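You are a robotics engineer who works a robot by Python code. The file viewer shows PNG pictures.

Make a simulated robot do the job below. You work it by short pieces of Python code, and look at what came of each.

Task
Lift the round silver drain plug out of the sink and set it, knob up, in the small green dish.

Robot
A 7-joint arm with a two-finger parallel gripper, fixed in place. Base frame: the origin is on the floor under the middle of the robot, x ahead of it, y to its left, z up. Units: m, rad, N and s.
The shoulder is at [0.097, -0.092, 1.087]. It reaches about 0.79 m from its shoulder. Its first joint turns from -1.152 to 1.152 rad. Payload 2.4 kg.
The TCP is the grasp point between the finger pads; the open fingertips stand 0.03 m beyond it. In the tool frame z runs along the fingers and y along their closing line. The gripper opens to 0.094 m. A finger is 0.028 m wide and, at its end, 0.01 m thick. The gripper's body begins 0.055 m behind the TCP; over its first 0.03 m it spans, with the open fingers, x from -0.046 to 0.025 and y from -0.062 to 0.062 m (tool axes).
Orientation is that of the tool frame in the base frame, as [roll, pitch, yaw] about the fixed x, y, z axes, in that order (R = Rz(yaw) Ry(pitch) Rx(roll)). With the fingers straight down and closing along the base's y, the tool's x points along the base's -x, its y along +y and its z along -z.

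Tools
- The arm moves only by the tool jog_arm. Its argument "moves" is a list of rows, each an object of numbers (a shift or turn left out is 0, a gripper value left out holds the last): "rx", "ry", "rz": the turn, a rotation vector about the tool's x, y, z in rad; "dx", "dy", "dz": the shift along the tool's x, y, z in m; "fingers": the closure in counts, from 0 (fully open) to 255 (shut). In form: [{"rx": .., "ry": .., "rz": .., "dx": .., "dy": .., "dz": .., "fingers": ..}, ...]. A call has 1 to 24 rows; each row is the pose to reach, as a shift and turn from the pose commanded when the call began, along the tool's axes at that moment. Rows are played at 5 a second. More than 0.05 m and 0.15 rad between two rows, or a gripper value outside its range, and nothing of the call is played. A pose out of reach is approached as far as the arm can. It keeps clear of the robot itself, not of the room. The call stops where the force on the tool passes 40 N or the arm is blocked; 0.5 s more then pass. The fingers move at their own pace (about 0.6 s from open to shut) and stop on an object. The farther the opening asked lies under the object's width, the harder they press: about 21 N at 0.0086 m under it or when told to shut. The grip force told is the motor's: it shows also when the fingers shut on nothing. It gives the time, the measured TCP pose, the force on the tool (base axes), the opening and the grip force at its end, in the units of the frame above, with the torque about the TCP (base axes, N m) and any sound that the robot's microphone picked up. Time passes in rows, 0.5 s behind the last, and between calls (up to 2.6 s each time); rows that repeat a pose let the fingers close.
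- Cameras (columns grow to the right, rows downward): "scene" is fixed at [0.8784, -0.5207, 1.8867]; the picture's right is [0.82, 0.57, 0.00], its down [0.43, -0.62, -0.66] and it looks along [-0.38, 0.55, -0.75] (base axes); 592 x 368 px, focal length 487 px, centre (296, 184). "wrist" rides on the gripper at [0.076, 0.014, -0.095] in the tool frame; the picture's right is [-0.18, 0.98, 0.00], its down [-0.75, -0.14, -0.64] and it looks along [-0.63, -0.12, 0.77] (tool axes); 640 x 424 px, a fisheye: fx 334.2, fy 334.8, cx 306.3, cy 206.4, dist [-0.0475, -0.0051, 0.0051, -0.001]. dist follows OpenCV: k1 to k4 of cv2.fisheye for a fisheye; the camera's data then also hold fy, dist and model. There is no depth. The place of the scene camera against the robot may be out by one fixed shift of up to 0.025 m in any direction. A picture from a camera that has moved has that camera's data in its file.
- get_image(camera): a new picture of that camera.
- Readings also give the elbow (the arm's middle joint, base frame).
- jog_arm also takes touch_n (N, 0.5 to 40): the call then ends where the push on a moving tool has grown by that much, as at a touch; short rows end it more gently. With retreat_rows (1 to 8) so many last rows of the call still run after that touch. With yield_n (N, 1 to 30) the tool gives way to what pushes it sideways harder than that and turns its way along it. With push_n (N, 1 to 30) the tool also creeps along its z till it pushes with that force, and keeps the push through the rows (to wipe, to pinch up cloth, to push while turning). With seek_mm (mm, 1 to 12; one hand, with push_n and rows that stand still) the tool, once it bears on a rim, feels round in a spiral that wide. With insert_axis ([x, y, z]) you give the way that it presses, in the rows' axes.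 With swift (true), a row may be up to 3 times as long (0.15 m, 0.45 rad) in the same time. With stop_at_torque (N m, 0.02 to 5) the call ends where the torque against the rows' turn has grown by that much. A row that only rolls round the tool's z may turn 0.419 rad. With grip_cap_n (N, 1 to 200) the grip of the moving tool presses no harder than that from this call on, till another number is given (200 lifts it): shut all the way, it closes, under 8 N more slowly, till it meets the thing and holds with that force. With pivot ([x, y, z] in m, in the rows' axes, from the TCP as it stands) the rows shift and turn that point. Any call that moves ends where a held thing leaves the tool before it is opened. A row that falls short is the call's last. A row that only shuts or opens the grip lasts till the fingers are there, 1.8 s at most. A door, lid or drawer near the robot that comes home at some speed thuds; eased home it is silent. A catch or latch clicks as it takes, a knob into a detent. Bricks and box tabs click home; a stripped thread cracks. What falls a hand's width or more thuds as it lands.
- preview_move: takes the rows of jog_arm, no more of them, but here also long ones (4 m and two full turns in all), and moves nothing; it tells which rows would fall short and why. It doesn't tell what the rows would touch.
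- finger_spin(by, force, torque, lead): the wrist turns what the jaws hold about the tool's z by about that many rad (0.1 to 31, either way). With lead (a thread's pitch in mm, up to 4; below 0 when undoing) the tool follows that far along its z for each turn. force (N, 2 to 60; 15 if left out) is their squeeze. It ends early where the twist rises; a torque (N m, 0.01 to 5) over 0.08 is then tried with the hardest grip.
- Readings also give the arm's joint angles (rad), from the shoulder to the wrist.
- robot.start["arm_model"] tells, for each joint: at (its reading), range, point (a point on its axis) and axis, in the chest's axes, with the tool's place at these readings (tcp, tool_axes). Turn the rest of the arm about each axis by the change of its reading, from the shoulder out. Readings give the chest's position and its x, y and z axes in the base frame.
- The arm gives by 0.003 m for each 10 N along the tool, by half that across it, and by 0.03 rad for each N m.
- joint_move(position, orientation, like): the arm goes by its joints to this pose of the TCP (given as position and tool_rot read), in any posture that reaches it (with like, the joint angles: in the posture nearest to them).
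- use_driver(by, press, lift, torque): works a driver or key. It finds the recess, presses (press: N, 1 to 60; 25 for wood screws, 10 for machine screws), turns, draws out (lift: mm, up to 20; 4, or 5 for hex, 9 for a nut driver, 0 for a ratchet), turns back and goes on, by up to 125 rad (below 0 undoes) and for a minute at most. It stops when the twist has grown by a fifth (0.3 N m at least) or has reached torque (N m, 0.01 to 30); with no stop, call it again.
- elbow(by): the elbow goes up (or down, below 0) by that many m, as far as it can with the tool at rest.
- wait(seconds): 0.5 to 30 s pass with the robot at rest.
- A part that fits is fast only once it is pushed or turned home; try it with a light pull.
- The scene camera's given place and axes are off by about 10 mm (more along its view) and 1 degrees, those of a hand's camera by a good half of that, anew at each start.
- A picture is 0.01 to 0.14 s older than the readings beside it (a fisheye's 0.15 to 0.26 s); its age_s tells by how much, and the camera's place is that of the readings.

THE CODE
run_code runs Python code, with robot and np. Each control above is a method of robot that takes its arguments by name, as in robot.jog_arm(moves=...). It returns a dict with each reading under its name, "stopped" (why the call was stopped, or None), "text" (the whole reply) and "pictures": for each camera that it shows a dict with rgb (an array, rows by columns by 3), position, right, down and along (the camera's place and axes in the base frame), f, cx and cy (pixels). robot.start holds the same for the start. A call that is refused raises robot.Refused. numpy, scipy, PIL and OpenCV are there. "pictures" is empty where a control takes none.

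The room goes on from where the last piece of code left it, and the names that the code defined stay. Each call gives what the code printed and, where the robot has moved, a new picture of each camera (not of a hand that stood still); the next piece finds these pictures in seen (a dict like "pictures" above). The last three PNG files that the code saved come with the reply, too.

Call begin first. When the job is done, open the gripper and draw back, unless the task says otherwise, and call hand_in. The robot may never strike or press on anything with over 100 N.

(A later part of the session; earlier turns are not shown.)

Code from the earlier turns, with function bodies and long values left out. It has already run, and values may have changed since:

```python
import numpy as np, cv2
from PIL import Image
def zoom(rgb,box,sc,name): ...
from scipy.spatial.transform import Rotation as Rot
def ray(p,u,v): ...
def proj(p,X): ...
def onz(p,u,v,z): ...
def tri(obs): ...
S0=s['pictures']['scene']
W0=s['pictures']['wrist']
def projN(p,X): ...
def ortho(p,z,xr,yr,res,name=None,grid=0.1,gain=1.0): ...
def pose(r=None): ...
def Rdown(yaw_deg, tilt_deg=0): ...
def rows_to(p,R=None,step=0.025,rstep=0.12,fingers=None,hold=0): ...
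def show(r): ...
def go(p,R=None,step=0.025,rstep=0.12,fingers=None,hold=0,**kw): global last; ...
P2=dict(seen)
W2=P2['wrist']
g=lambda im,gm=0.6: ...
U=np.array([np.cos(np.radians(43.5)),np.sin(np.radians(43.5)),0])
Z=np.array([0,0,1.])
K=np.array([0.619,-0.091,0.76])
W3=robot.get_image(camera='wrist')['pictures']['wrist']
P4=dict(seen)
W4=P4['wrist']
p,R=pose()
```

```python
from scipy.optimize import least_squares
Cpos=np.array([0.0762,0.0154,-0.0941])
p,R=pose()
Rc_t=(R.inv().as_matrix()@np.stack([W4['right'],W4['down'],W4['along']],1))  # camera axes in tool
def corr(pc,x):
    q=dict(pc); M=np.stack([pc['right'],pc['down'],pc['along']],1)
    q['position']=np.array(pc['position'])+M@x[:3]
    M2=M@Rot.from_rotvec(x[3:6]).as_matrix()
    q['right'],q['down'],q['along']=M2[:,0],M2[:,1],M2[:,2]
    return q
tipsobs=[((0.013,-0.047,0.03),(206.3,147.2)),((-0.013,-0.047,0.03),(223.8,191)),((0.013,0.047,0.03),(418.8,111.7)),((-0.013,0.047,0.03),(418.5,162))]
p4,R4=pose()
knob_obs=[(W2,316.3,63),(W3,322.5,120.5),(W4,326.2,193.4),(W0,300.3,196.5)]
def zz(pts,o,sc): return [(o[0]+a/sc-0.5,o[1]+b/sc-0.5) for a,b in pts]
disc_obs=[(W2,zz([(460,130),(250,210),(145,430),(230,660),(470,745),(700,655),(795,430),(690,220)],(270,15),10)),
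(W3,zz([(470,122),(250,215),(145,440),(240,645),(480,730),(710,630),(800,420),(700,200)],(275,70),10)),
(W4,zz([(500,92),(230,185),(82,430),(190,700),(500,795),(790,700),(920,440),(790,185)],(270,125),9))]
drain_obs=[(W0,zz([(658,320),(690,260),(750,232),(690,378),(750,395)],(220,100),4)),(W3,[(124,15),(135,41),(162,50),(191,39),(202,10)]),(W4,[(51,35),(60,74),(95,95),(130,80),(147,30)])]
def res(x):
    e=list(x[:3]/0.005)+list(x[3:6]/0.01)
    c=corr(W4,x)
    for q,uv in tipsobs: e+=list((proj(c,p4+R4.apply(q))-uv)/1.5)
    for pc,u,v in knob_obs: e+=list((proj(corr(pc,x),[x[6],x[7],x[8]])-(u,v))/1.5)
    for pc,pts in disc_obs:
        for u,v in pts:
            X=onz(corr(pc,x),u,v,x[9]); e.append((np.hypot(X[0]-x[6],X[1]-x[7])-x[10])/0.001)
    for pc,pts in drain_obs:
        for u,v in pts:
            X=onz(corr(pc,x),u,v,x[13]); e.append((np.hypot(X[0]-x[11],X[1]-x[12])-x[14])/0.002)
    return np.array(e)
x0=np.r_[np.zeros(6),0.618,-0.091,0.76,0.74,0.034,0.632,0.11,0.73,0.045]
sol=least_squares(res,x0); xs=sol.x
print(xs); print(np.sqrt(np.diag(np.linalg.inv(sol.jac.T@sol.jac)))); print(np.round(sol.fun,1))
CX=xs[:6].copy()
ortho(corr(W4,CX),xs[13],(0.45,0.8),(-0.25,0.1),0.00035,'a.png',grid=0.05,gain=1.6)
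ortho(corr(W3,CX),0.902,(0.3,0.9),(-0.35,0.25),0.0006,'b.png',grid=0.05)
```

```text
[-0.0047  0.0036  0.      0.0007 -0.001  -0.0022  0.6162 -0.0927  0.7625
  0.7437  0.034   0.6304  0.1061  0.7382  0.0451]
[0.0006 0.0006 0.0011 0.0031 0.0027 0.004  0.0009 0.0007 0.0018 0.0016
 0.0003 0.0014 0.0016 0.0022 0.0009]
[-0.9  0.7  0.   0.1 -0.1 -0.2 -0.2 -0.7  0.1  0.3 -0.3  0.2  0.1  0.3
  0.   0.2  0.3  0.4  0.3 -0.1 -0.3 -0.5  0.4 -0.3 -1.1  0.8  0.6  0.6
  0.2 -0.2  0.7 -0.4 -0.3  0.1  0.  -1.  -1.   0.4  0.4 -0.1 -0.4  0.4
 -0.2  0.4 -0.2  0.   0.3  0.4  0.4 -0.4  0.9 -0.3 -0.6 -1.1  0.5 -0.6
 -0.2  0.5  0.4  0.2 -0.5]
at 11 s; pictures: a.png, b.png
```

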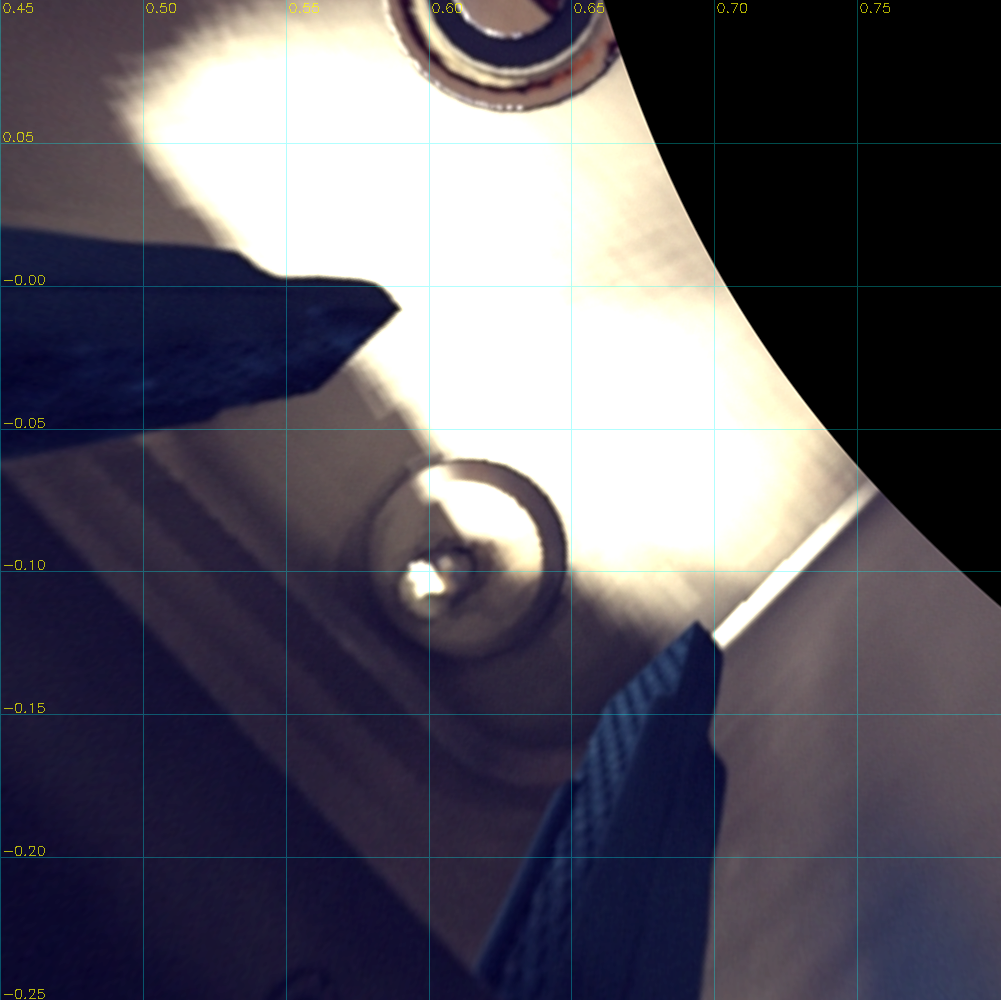

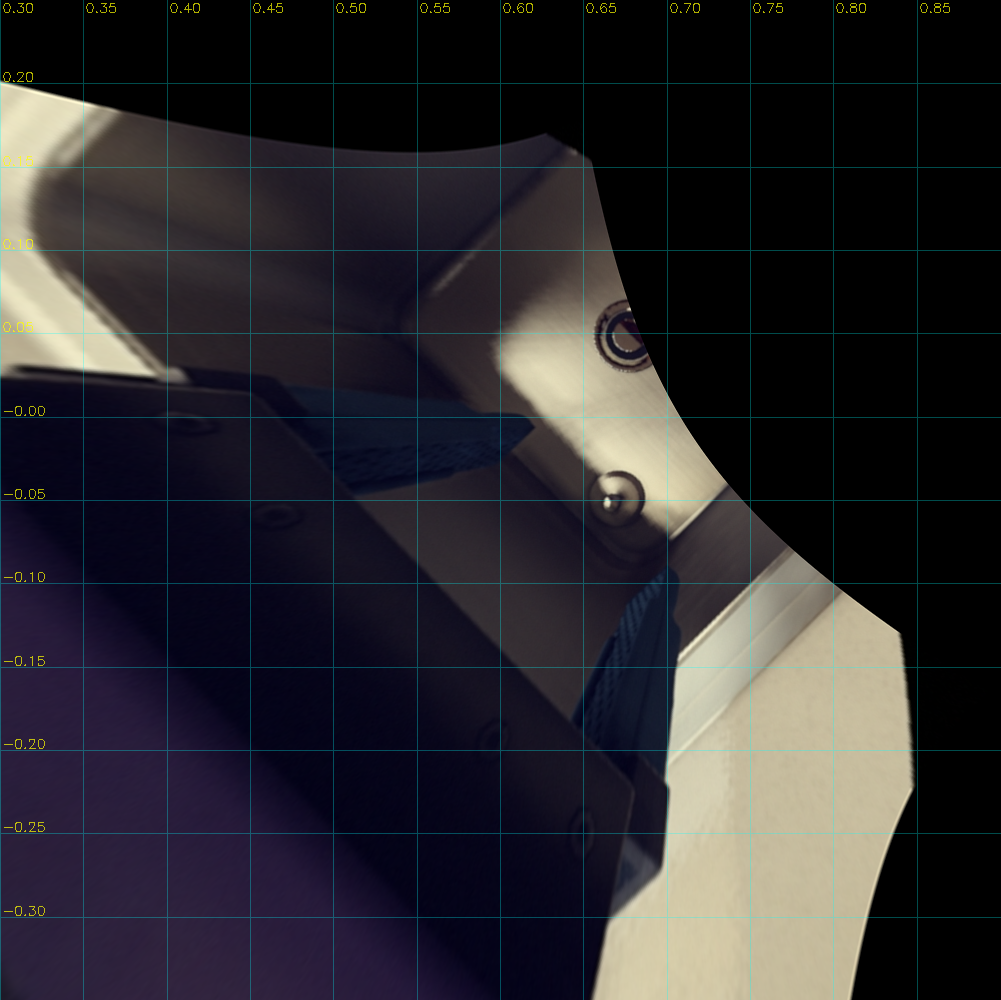

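```python
K=np.array([0.6162,-0.0927,0.7625])
RG=Rdown(43.5,7)
TG=K-RG.apply([0,0,0.021])
print(TG)
r=go(TG+0.03*U+0.05*Z,RG,step=0.01,rstep=0.04,fingers=140,hold=2)
W5=robot.get_image(camera='wrist')['pictures']['wrist']
r=go(TG+0.03*Z,RG,step=0.005,hold=2,touch_n=4)
Image.fromarray(g(W5['rgb'])).save('a.png')
```

```text
[ 0.6181 -0.0909  0.7833]
{'stopped': None, 'time_s': 12.7, 'position': [0.6404, -0.0694, 0.8328], 'tool_rot': [-3.141, 0.126, 0.757], 'ft_force': [0.0, -0.3, -0.3], 'ft_torque': [0.0, 0.02, 0.02], 'gripper_width': 0.0418, 'grasp_force': 0.1, 'joint angles': [0.276, -0.244, 1.36, 0.792, -0.101, 1.082, 2.403], 'elbow': [0.4165, -0.0449, 1.1539]}
['mean force: [-0.24, -0.11, -0.1]', "joints allow a turn about the tool's z of: [0.524, -5.411]"]
{'stopped': None, 'time_s': 14.9, 'position': [0.6178, -0.0897, 0.814], 'tool_rot': [-3.141, 0.126, 0.759], 'ft_force': [0.0, 0.1, -0.6], 'ft_torque': [-0.04, -0.01, -0.01], 'gripper_width': 0.0418, 'grasp_force': 0.1, 'joint angles': [0.33, -0.269, 1.323, 0.958, -0.113, 0.949, 2.393], 'elbow': [0.415, -0.0612, 1.1676]}
['mean force: [-0.35, 0.22, -0.14]', "joints allow a turn about the tool's z of: [0.698, -5.411]"]
at 15 s; pictures: scene, wrist, a.png
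```

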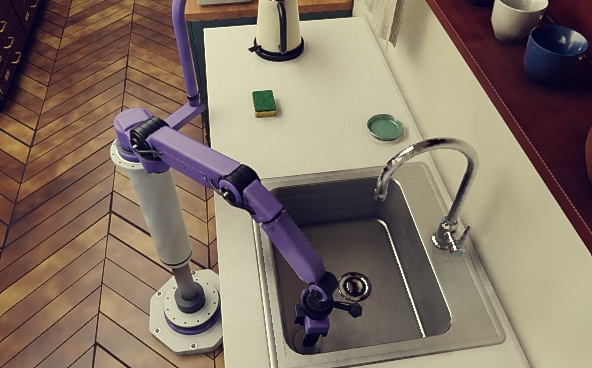

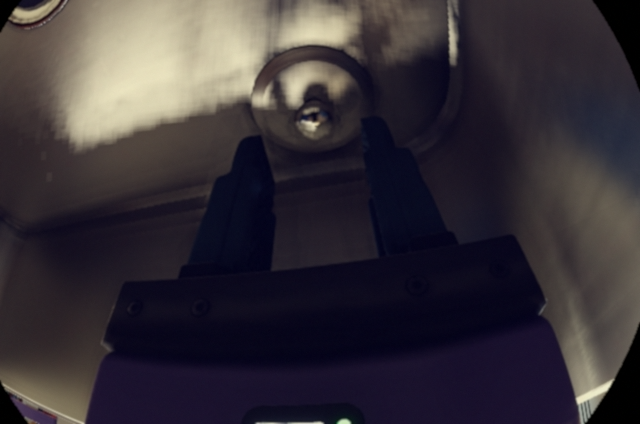

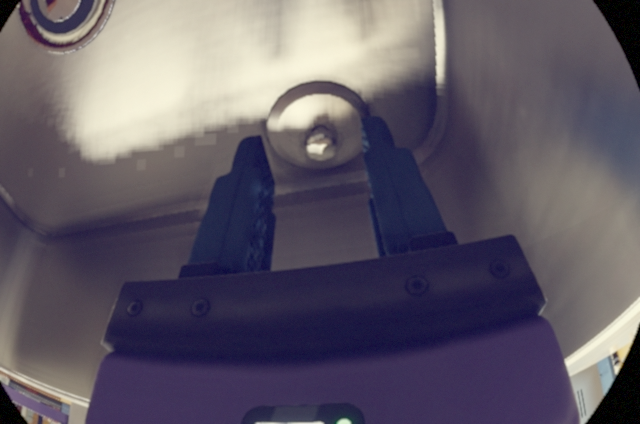

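```python
W6=seen['wrist']
def overlay(pc,box,sc,name,circles=(),pts=(),gm=0.55):
    x0,y0,x1,y1=box
    im=np.array(Image.fromarray(g(pc['rgb'],gm)).crop(box).resize((int((x1-x0)*sc),int((y1-y0)*sc)),Image.BICUBIC))
    f=lambda X:tuple(int(round(a)) for a in (proj(pc,X)+0.5-(x0,y0))*sc)
    for c,rad in circles:
        for a in np.linspace(0,2*np.pi,36,endpoint=False):
            cv2.circle(im,f(np.array(c)+rad*np.array([np.cos(a),np.sin(a),0])),1,(0,255,0),-1)
    for X in pts: cv2.circle(im,f(X),3,(255,0,0),-1)
    Image.fromarray(im).save(name)
p,R=pose()
tips=[p+R.apply([a,b,0.03]) for a in(-0.013,0.013) for b in (-0.0209,0.0209)]
overlay(corr(W6,CX),(230,30,400,200),6,'a.png',[((K[0],K[1],0.7437),0.034),(K,0.009)],[K]+tips)
overlay(corr(W5,CX),(240,60,400,200),6,'b.png',[((K[0],K[1],0.7437),0.034),(K,0.009)],[K])
zoom(g(seen['scene']['rgb']),(260,250,380,368),8,'c.png')
```

```text
at 15 s; pictures: a.png, b.png, c.png
```

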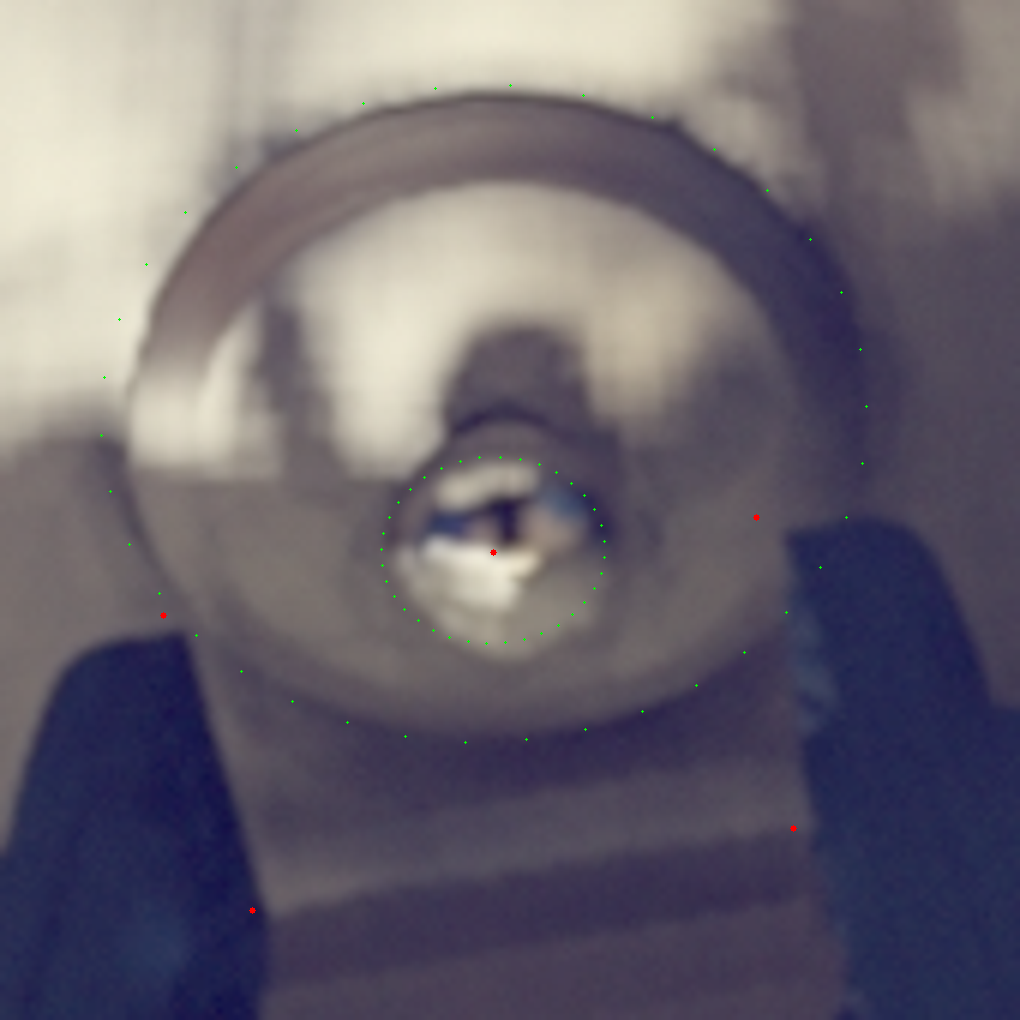

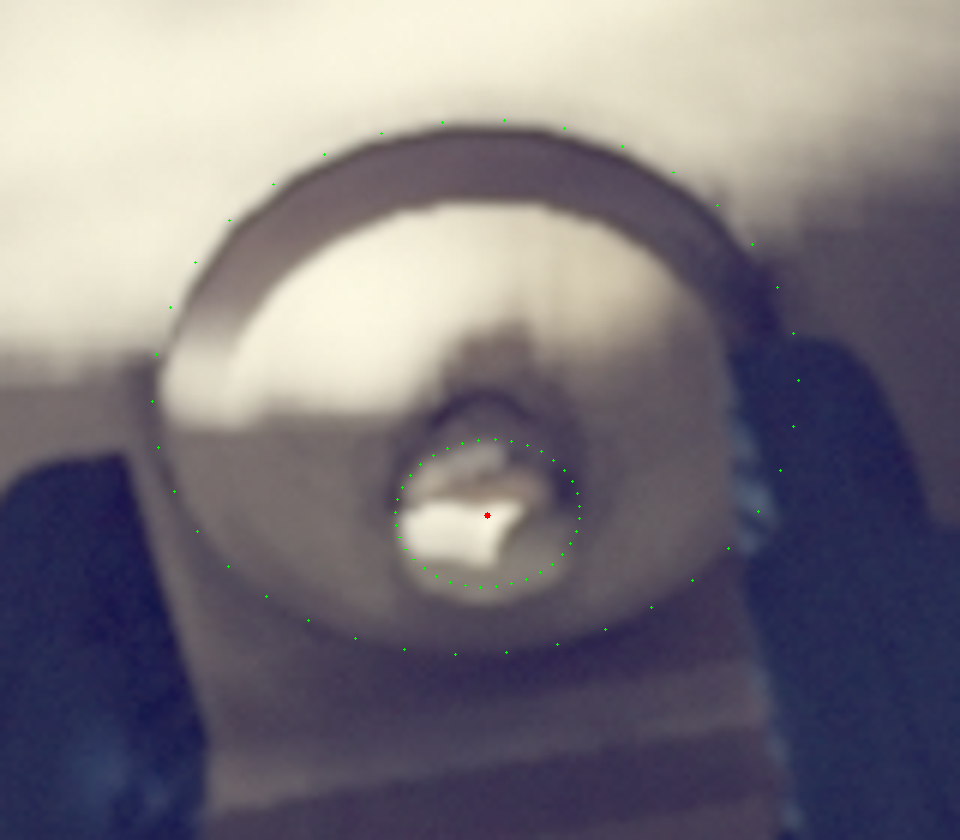

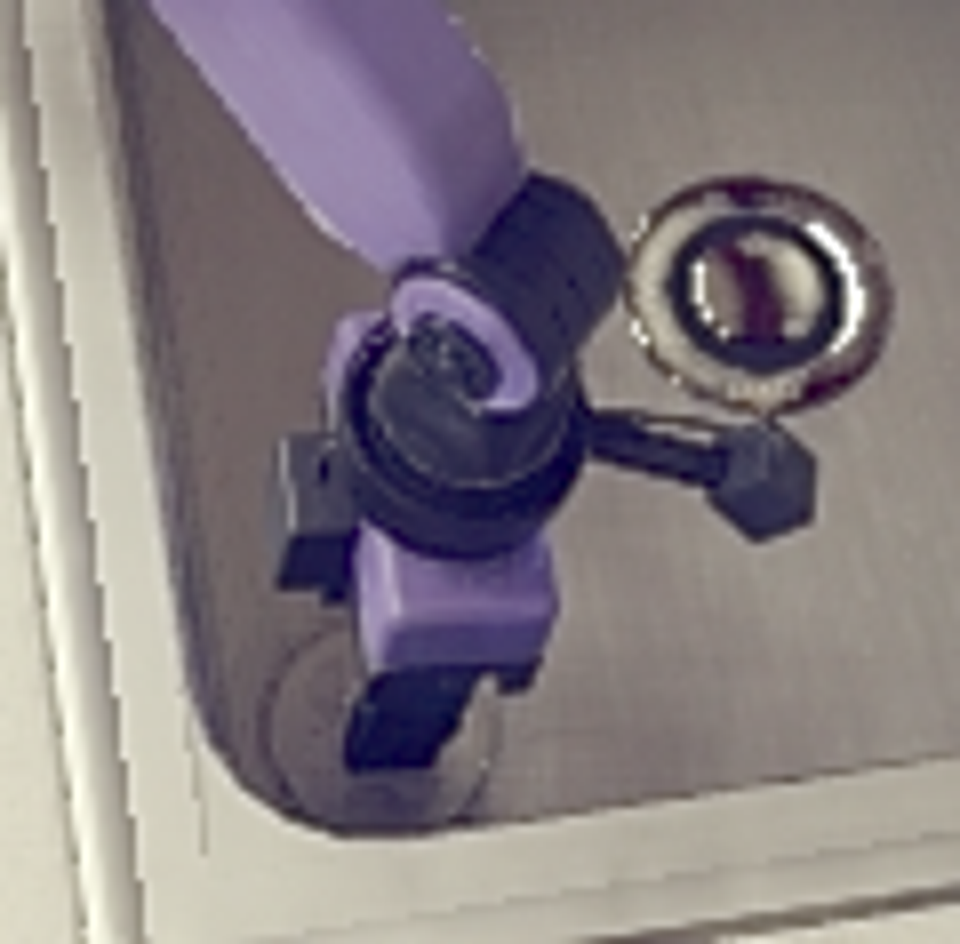

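```python
r=go(TG-0.002*Z,RG,step=0.002,hold=2,touch_n=3)
```

```text
{'stopped': None, 'time_s': 18.9, 'position': [0.6174, -0.0925, 0.7821], 'tool_rot': [3.14, 0.119, 0.756], 'ft_force': [-0.3, 0.1, 1.6], 'ft_torque': [-0.01, 0.0, 0.01], 'gripper_width': 0.0418, 'grasp_force': 0.1, 'joint angles': [0.316, -0.248, 1.414, 0.894, -0.11, 0.916, 2.386], 'elbow': [0.4185, -0.0619, 1.14]}
['mean force: [0.3, 0.18, 0.15]', "joints allow a turn about the tool's z of: [0.698, -5.411]"]
at 19 s; pictures: scene, wrist
```

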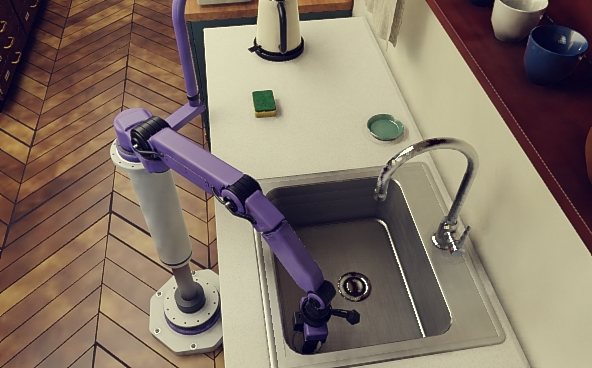

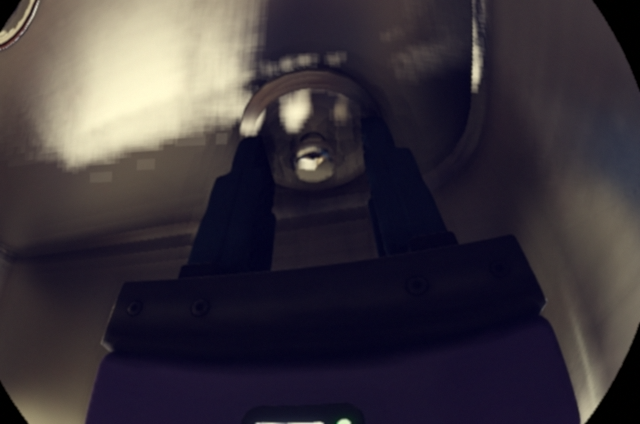

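```python
W7=seen['wrist']
p,R=pose()
tips=[p+R.apply([a,b,0.03]) for a in(-0.013,0.013) for b in (-0.0209,0.0209)]
overlay(corr(W7,CX),(230,50,400,220),6,'a.png',[((K[0],K[1],0.7437),0.034),(K,0.009)],[K]+tips)
print(tri([(corr(W4,CX),326.2,193.4),(corr(W5,CX),320.8,144.5),(corr(W6,CX),313,120),(corr(W7,CX),314,163),(corr(W2,CX),316.3,63)]))
print(R.inv().apply(K-p))
```

```text
(array([ 0.6168, -0.0926,  0.7626]), [0.0007, 0.0003, 0.0006, 0.0005, 0.0003])
[ 0.0013 -0.0007  0.0196]
at 19 s; pictures: a.png
```

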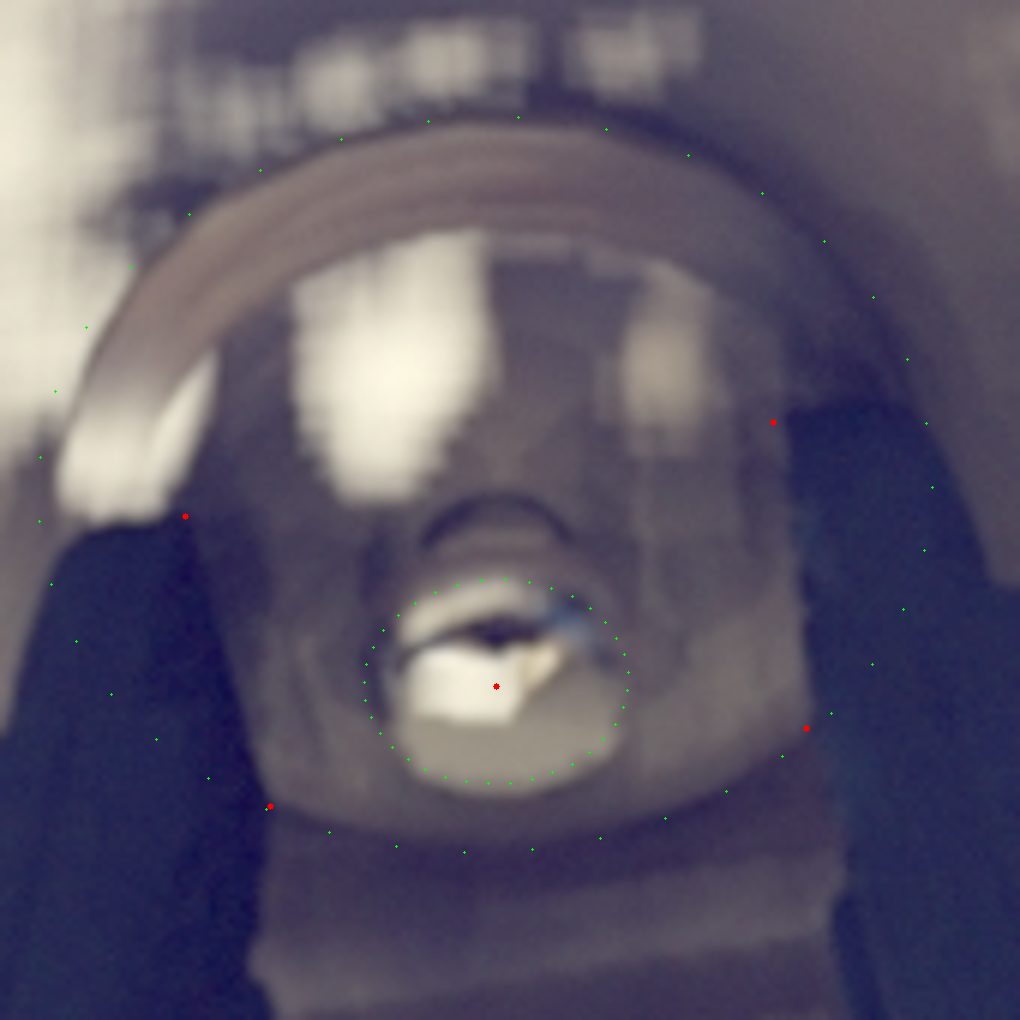

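```python
last=robot.jog_arm(moves=[dict(dz=-0.001,dx=0.001,fingers=140),dict(dz=-0.001,dx=0.001,fingers=140)]); show(last)
last=robot.jog_arm(moves=[dict(fingers=f) for f in (160,180,195,210,230,255,255,255,255)]); show(last)
```

```text
{'stopped': None, 'time_s': 19.5, 'position': [0.6193, -0.0921, 0.7816], 'tool_rot': [3.14, 0.119, 0.756], 'ft_force': [0.4, 0.3, -0.3], 'ft_torque': [0.01, 0.02, 0.03], 'gripper_width': 0.0418, 'grasp_force': 0.1, 'joint angles': [0.314, -0.246, 1.417, 0.887, -0.11, 0.922, 2.386], 'elbow': [0.419, -0.0618, 1.1367]}
["joints allow a turn about the tool's z of: [0.698, -5.411]"]
{'stopped': None, 'time_s': 22.3, 'position': [0.6193, -0.092, 0.7817], 'tool_rot': [3.14, 0.119, 0.756], 'ft_force': [0.7, -0.3, -0.4], 'ft_torque': [0.01, 0.01, -0.01], 'gripper_width': 0.0189, 'grasp_force': 20.6, 'joint angles': [0.314, -0.246, 1.417, 0.887, -0.11, 0.92, 2.388], 'elbow': [0.419, -0.0618, 1.1367]}
['mean force: [-0.1, 0.07, -0.06]', "joints allow a turn about the tool's z of: [0.698, -5.411]"]
at 22 s; pictures: scene, wrist
```

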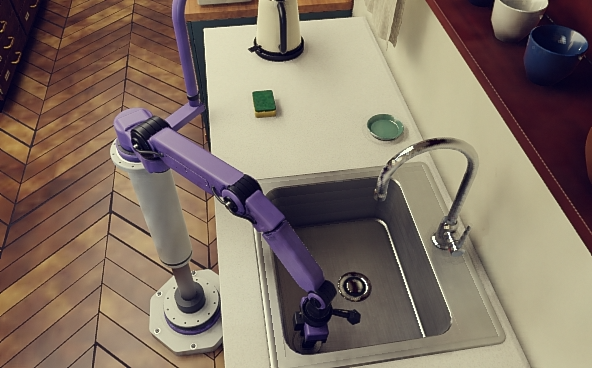

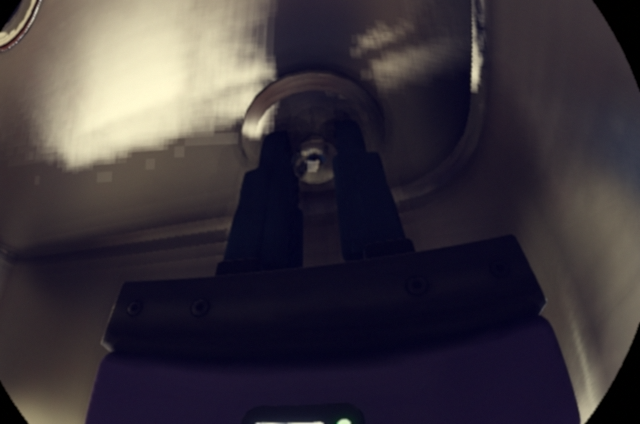

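```python
W8=seen['wrist']; pG,RGm=pose()
r=go(pG+0.04*Z+0.008*U,RG,step=0.005,hold=4)
W9=robot.get_image(camera='wrist')['pictures']['wrist']
a=g(W8['rgb'][50:230,220:410],0.5); b=g(W9['rgb'][50:230,220:410],0.5)
Image.fromarray(np.hstack([a,b])).resize((380*3,180*3),Image.BICUBIC).save('a.png')
```

```text
{'stopped': None, 'time_s': 25.3, 'position': [0.6239, -0.0866, 0.8227], 'tool_rot': [3.139, 0.118, 0.766], 'ft_force': [0.4, -0.6, -0.5], 'ft_torque': [0.02, 0.0, 0.01], 'gripper_width': 0.0189, 'grasp_force': 20.7, 'joint angles': [0.307, -0.251, 1.318, 0.932, -0.106, 0.972, 2.382], 'elbow': [0.4166, -0.0564, 1.1696]}
['mean force: [-0.1, -0.17, -0.62]', "joints allow a turn about the tool's z of: [0.698, -5.411]"]
at 25 s; pictures: scene, wrist, a.png
```

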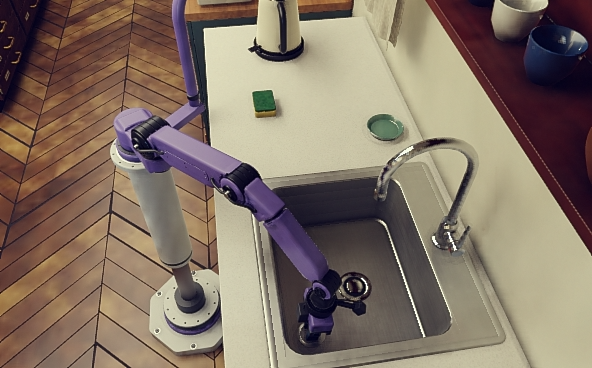

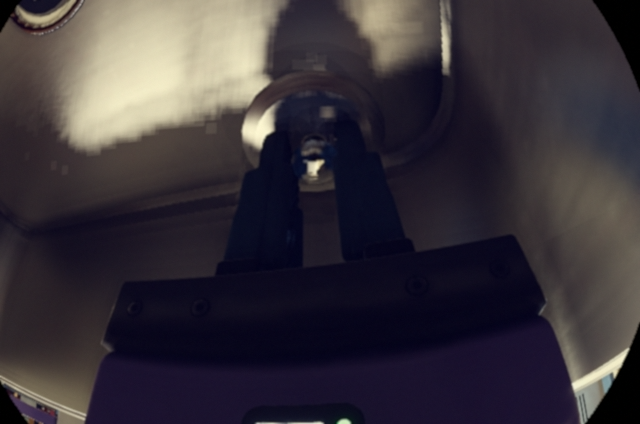

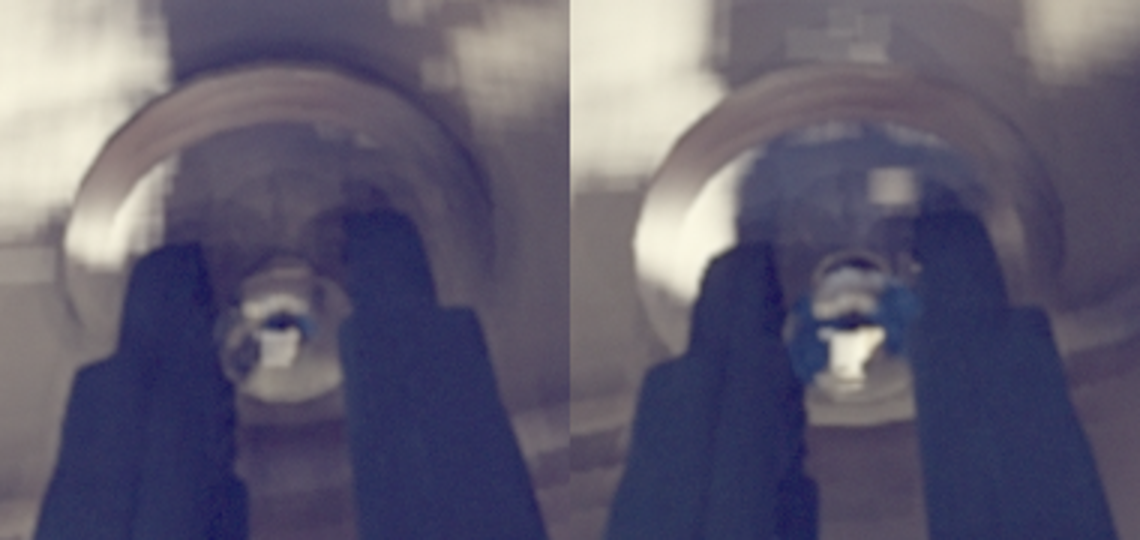

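```python
p,R=pose()
r=go([0.628,-0.083,1.03],RG,step=0.015,hold=1)
print('kettle',onz(S0,277,48,0.905),'shelf edge rays',[onz(S0,440,20,z) for z in (1.2,1.3,1.4,1.5)])
r=go([0.45,0.0,1.04],Rdown(100,7),step=0.015,rstep=0.08,hold=1)
```

```text
{'stopped': None, 'time_s': 28.5, 'position': [0.6301, -0.0831, 1.0296], 'tool_rot': [-3.135, 0.123, 0.758], 'ft_force': [0.0, -0.8, -1.1], 'ft_torque': [0.0, 0.01, -0.02], 'gripper_width': 0.0189, 'grasp_force': 21.0, 'joint angles': [0.314, -0.265, 0.963, 0.848, -0.086, 1.421, 2.349], 'elbow': [0.3806, -0.0537, 1.2653]}
["joints allow a turn about the tool's z of: [0.698, -5.411]"]
kettle [-0.0419  0.6893  0.905 ] shelf edge rays [array([0.5153, 0.682 , 1.2   ]), array([0.5682, 0.5068, 1.3   ]), array([0.6211, 0.3317, 1.4   ]), array([0.6739, 0.1566, 1.5   ])]
{'stopped': None, 'time_s': 31.9, 'position': [0.4492, 0.0003, 1.0395], 'tool_rot': [3.141, 0.123, 1.745], 'ft_force': [-0.1, -0.5, -1.1], 'ft_torque': [0.01, 0.01, 0.02], 'gripper_width': 0.0189, 'grasp_force': 21.3, 'joint angles': [0.508, -0.773, 0.319, 1.948, -0.159, 0.892, 1.763], 'elbow': [0.2309, -0.036, 1.3893]}
["joints allow a turn about the tool's z of: [1.222, -4.712]"]
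at 32 s; pictures: scene, wrist
```

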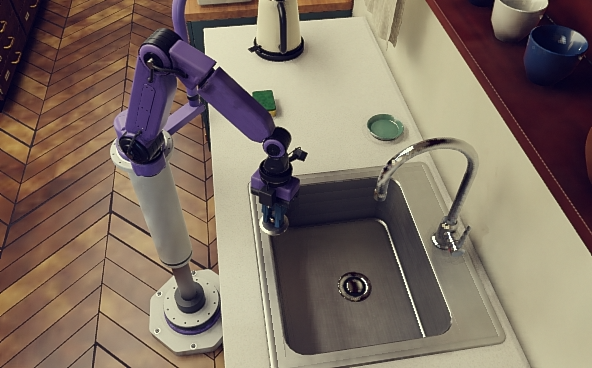

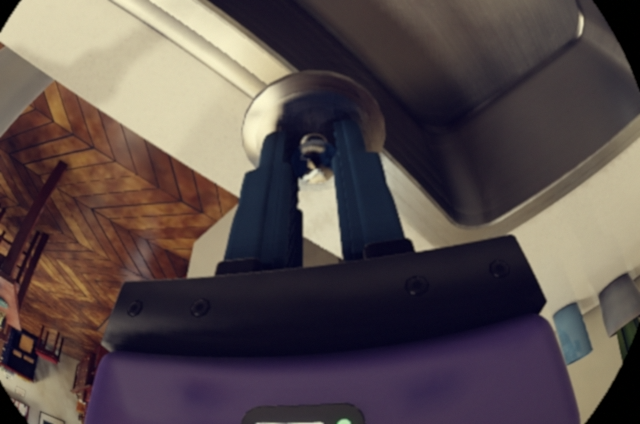

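```python
RD=Rdown(223.5,7)
rows=rows_to([0.37,0.30,1.04],RD,step=0.015,rstep=0.1)
print(len(rows)); print(robot.preview_move(moves=rows)['text'])
r=go([0.37,0.30,1.04],RD,step=0.015,rstep=0.1,hold=2)
```

```text
22
every row is in reach
{'stopped': 'stopped in row 24: the held thing left the tool; the commanded pose is now the measured one', 'time_s': 37.3, 'position': [0.3704, 0.3005, 1.0392], 'tool_rot': [3.141, 0.117, -2.381], 'ft_force': [-0.6, 0.3, -0.5], 'ft_torque': [0.03, -0.02, 0.04], 'gripper_width': 0.0, 'grasp_force': 16.7, 'joint angles': [0.152, -1.094, 0.424, 1.782, -0.03, 0.82, 0.201], 'elbow': [0.2191, 0.0945, 1.3761]}
['mean force: [-0.13, 0.66, 0.25]', "joints allow a turn about the tool's z of: [2.793, -3.142]", 'stopped in row 24: the held thing left the tool; the commanded pose is now the measured one']
at 37 s; pictures: scene, wrist
```

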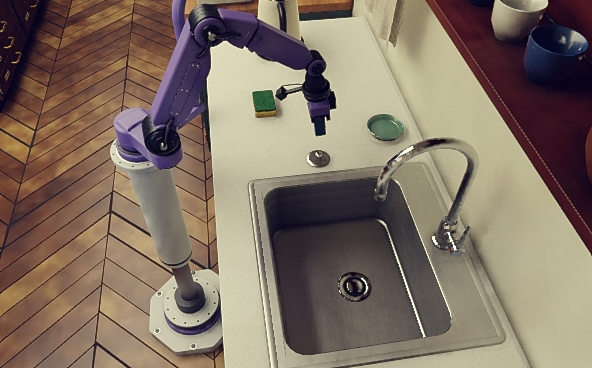

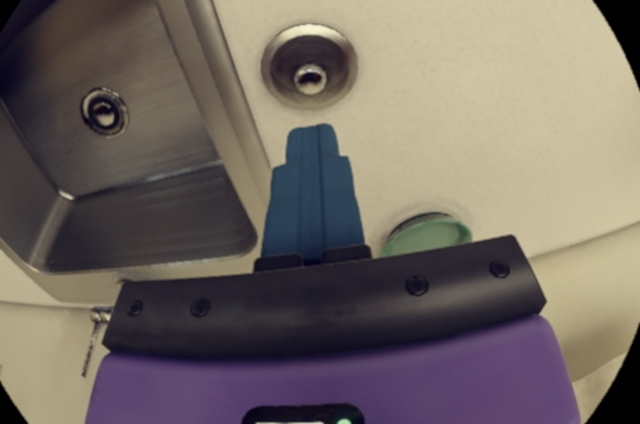

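```python
print(last['text'])
WA=seen['wrist']; SA=seen['scene']
last=robot.wait(seconds=1.0); show(last)
WB=robot.get_image(camera='wrist')['pictures']['wrist']
zoom(g(WB['rgb'],0.8),(250,10,370,180),6,'a.png')
zoom(g(SA['rgb'],0.9),(280,80,420,190),8,'b.png')
print(tri([(SA,318.5,154),(corr(WB,CX),311,78)]))
```

```text
time_s: 37.3
position: [0.3704, 0.3005, 1.0392]
tool_rot: [3.141, 0.117, -2.381]
ft_force: [-0.6, 0.3, -0.5]
mean force: [-0.13, 0.66, 0.25]
ft_torque: [0.03, -0.02, 0.04]
gripper_width: 0.0
grasp_force: 16.7
joint angles: [0.152, -1.094, 0.424, 1.782, -0.03, 0.82, 0.201]
elbow: [0.2191, 0.0945, 1.3761]
joints allow a turn about the tool's z of: [2.793, -3.142]
chest position: [0.0006, -0.0001, 1.1191]
chest axes: [[1.0, 0.0, 0.0], [0.0, 1.0, 0.0], [0.0, 0.0, 1.0]]
stopped in row 24: the held thing left the tool; the commanded pose is now the measured one
{'stopped': None, 'time_s': 38.3, 'position': [0.3705, 0.3004, 1.0392], 'tool_rot': [-3.141, 0.118, -2.382], 'ft_force': [-0.4, -0.4, 0.8], 'ft_torque': [0.0, 0.03, 0.01], 'gripper_width': 0.0, 'grasp_force': 16.9, 'joint angles': [0.152, -1.094, 0.424, 1.782, -0.03, 0.82, 0.201], 'elbow': [0.2191, 0.0945, 1.3761]}
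['mean force: [0.17, -0.06, 0.12]']
(array([0.3787, 0.306 , 0.9216]), [0.0037, 0.0037])
at 38 s; pictures: scene, wrist, a.png, b.png
```

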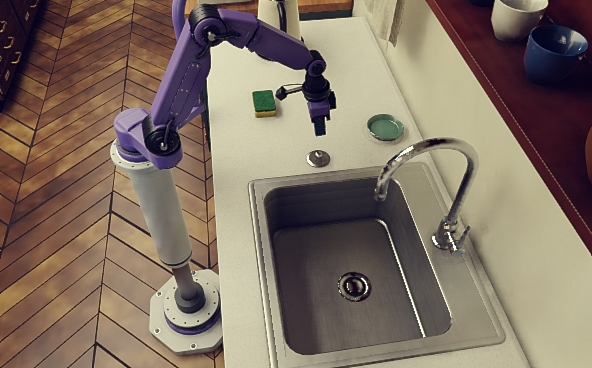

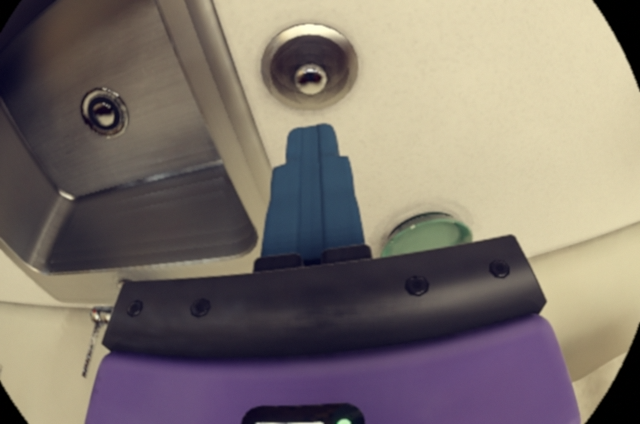

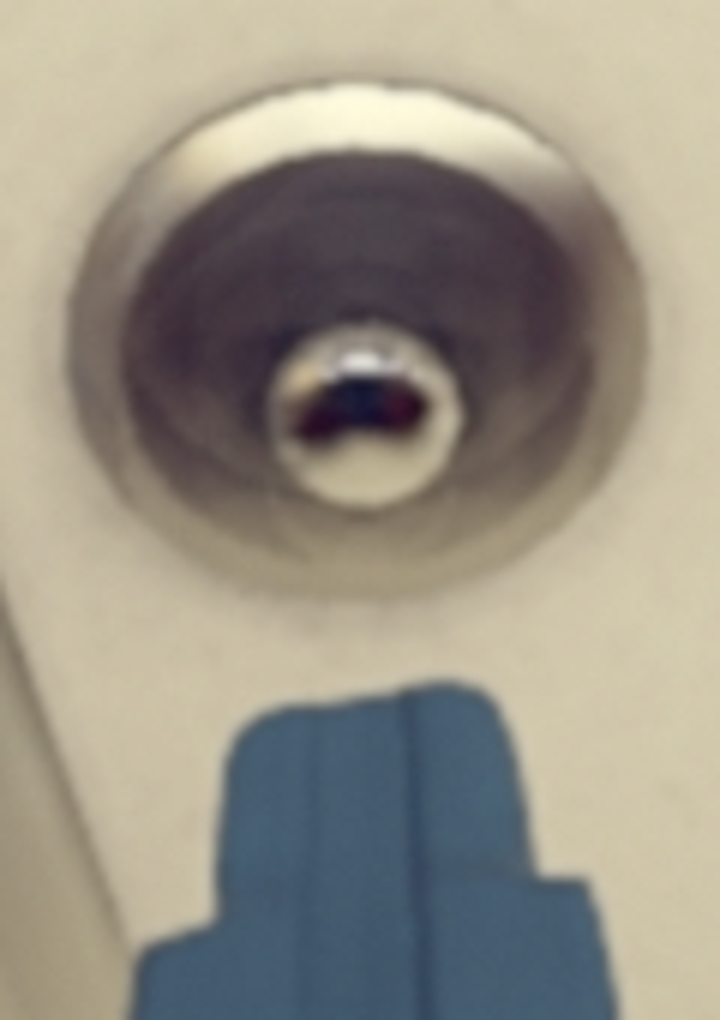

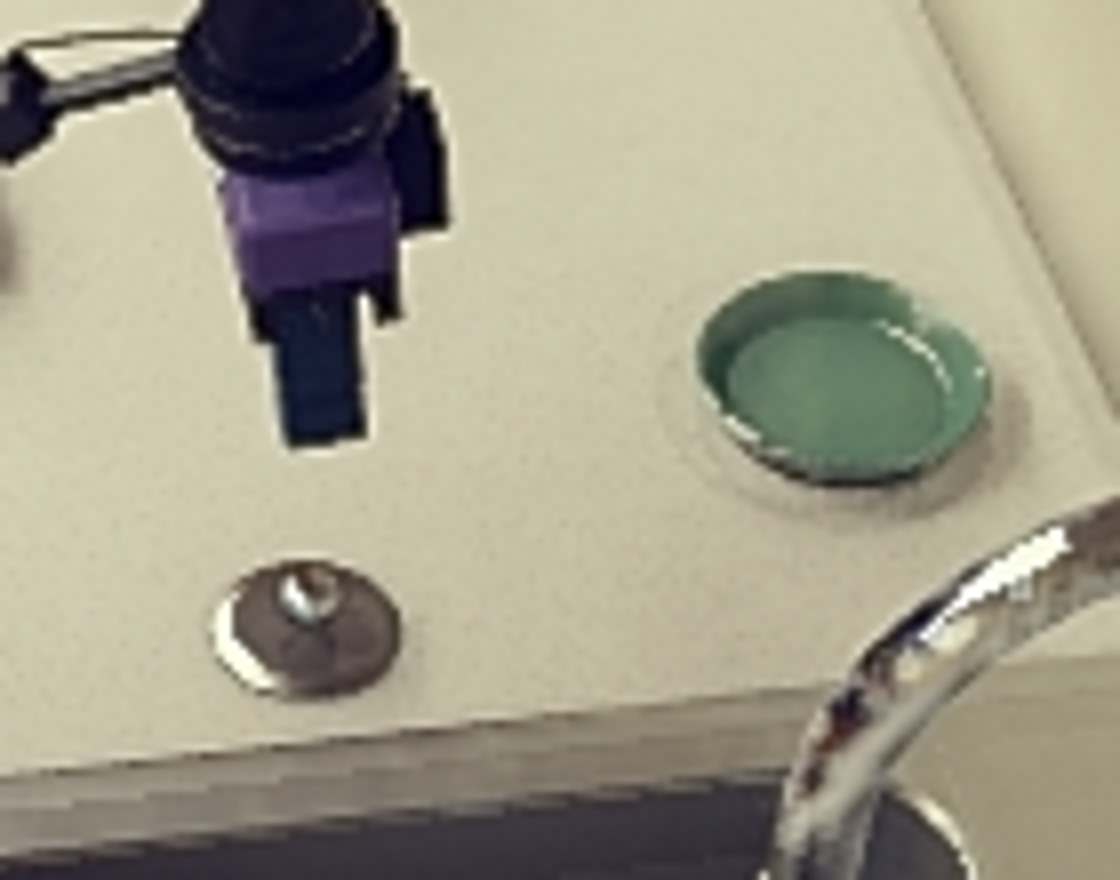

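```python
RV=Rdown(223.5,0)
def snap(): return robot.get_image(camera='wrist')['pictures']['wrist']
r=go([0.415,0.48,1.04],RV,step=0.02,fingers=0,hold=3); D1=snap()
r=go([0.46,0.525,1.01],RV,step=0.012,hold=3,touch_n=5); D2=snap()
Image.fromarray(D1['rgb']).resize((1280,848),Image.BICUBIC).save('a.png')
Image.fromarray(D2['rgb']).resize((1280,848),Image.BICUBIC).save('b.png')
```

```text
{'stopped': None, 'time_s': 40.9, 'position': [0.4141, 0.4801, 1.0409], 'tool_rot': [-3.141, 0.001, -2.382], 'ft_force': [-0.1, 0.0, -0.3], 'ft_torque': [-0.02, -0.01, -0.01], 'gripper_width': 0.094, 'grasp_force': 0.1, 'joint angles': [-0.361, -0.62, 0.946, 0.834, 0.0, 1.361, 0.222], 'elbow': [0.2627, 0.2544, 1.269]}
['mean force: [0.3, 0.27, -0.06]', "joints allow a turn about the tool's z of: [2.793, -3.142]"]
{'stopped': None, 'time_s': 44.0, 'position': [0.4531, 0.5175, 1.0128], 'tool_rot': [3.141, -0.001, -2.382], 'ft_force': [0.2, -0.6, -0.7], 'ft_torque': [0.02, 0.0, 0.01], 'gripper_width': 0.094, 'grasp_force': 0.1, 'joint angles': [-0.806, -0.054, 1.332, 0.157, 0.002, 1.653, 0.103], 'elbow': [0.2822, 0.3166, 1.1637]}
["out of reach, approached as far as the arm can: row 6 (row 6: the arm can't take that pose from this posture; short by 0.01 m and 0.0 rad)", "joints allow a turn about the tool's z of: [2.793, -2.967]"]
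at 44 s; pictures: scene, wrist, a.png, b.png
```

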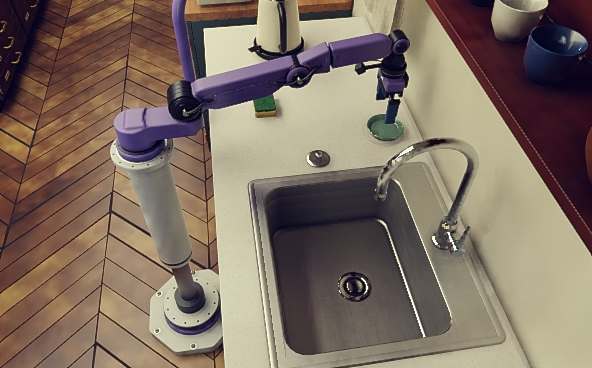

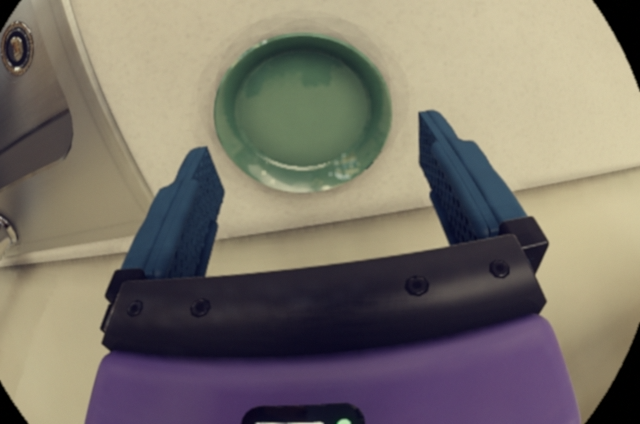

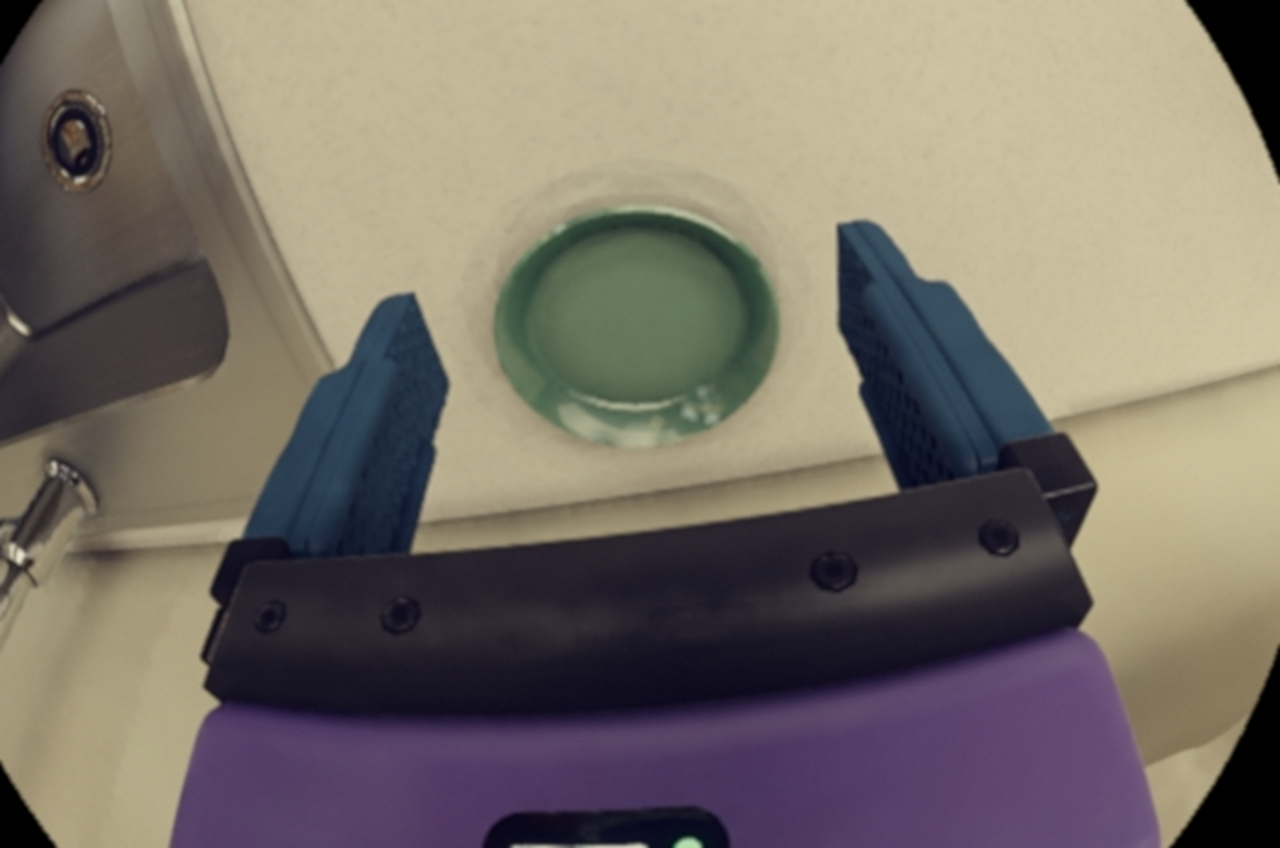

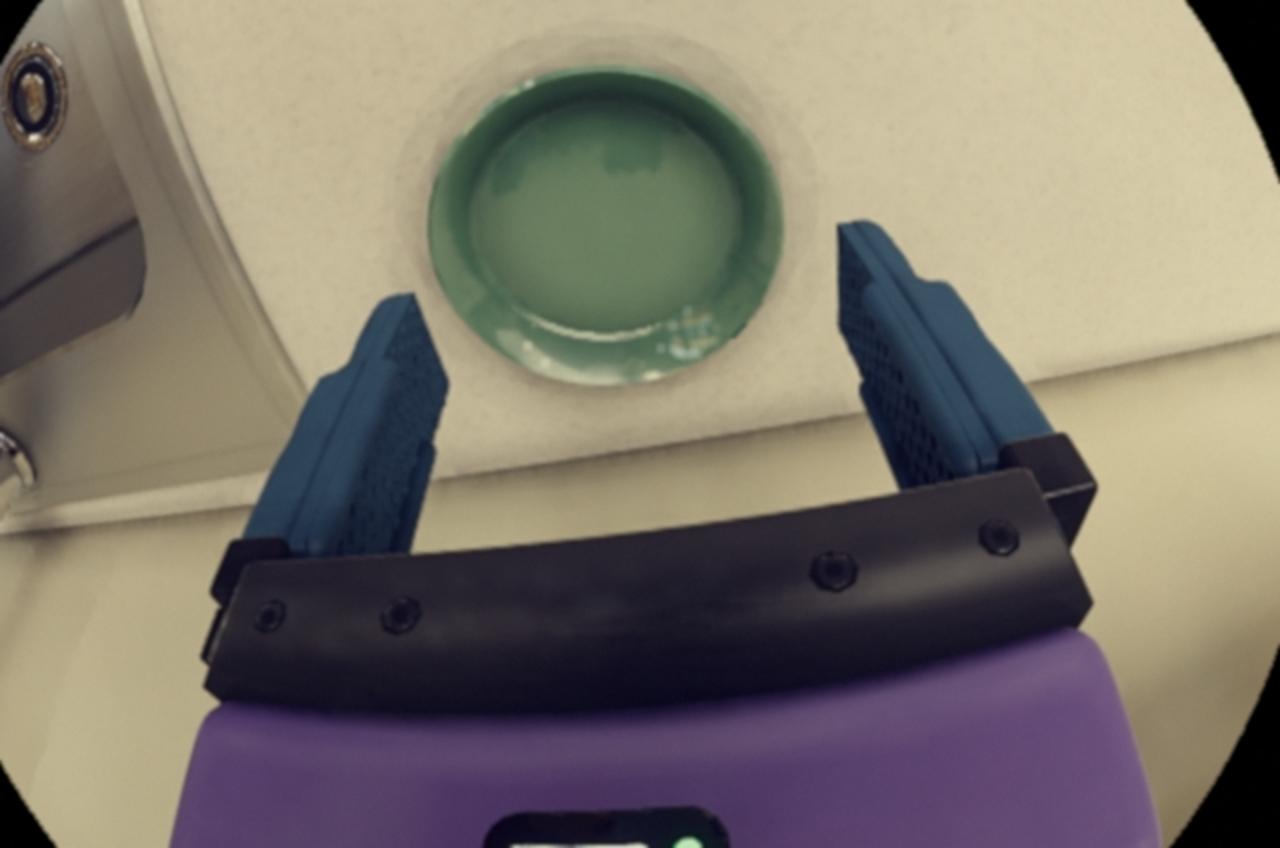

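```python
rim=[(D1,zz([(495,325),(520,265),(580,218),(640,205),(720,228),(770,285),(779,325),(750,395),(700,432),(635,447),(560,427),(510,378)],(0,0),2)),
(D2,zz([(428,225),(450,155),(520,87),(605,66),(700,90),(765,160),(783,220),(760,305),(690,365),(610,386),(520,367),(450,300)],(0,0),2))]
flo=[(D1,zz([(528,318),(635,230),(745,310),(635,405)],(0,0),2)),(D2,zz([(470,220),(605,100),(742,210),(610,336)],(0,0),2))]
def fitc(obs,x0):
    def f(x):
        e=[]
        for pc,pts in obs:
            for u,v in pts:
                X=onz(corr(pc,CX),u,v,x[2]); e.append(np.hypot(X[0]-x[0],X[1]-x[1])-x[3])
        return np.array(e)*1000
    s_=least_squares(f,x0); return s_.x,np.abs(s_.fun).max()
print('rim',fitc(rim,[0.47,0.53,0.92,0.05])); print('floor',fitc(flo,[0.47,0.53,0.905,0.04]))
pl=[(WB,zz([(355,78),(150,165),(66,345),(140,520),(355,598),(580,510),(650,335),(570,160)],(250,10),6))]
for z in (0.9,0.905,0.91,0.915):
    P=np.array([onz(corr(WB,CX),u,v,z) for u,v in pl[0][1]])
    s_=least_squares(lambda x:np.hypot(P[:,0]-x[0],P[:,1]-x[1])-x[2],[0.38,0.3,0.03]); print(z,s_.x)
for t in (7,10,13,16):
  for z in (0.95,0.99,1.03):
    print(t,z,robot.preview_move(moves=rows_to([0.468,0.533,z],Rdown(226,t),step=0.02))['text'])
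```

```text
rim (array([0.4645, 0.5147, 0.9316, 0.0526]), np.float64(1.4446892540864038))
floor (array([0.4628, 0.5135, 0.9243, 0.0402]), np.float64(1.7127727833850803))
0.9 [0.378  0.3033 0.0354]
0.905 [0.3763 0.302  0.0346]
0.91 [0.3747 0.3008 0.0338]
0.915 [0.373  0.2995 0.033 ]
7 0.95 every row is in reach
7 0.99 every row is in reach
7 1.03 every row is in reach
10 0.95 every row is in reach
10 0.99 every row is in reach
10 1.03 every row is in reach
13 0.95 every row is in reach
13 0.99 every row is in reach
13 1.03 every row is in reach
16 0.95 every row is in reach
16 0.99 every row is in reach
16 1.03 every row is in reach
at 44 s; pictures: scene, wrist
```

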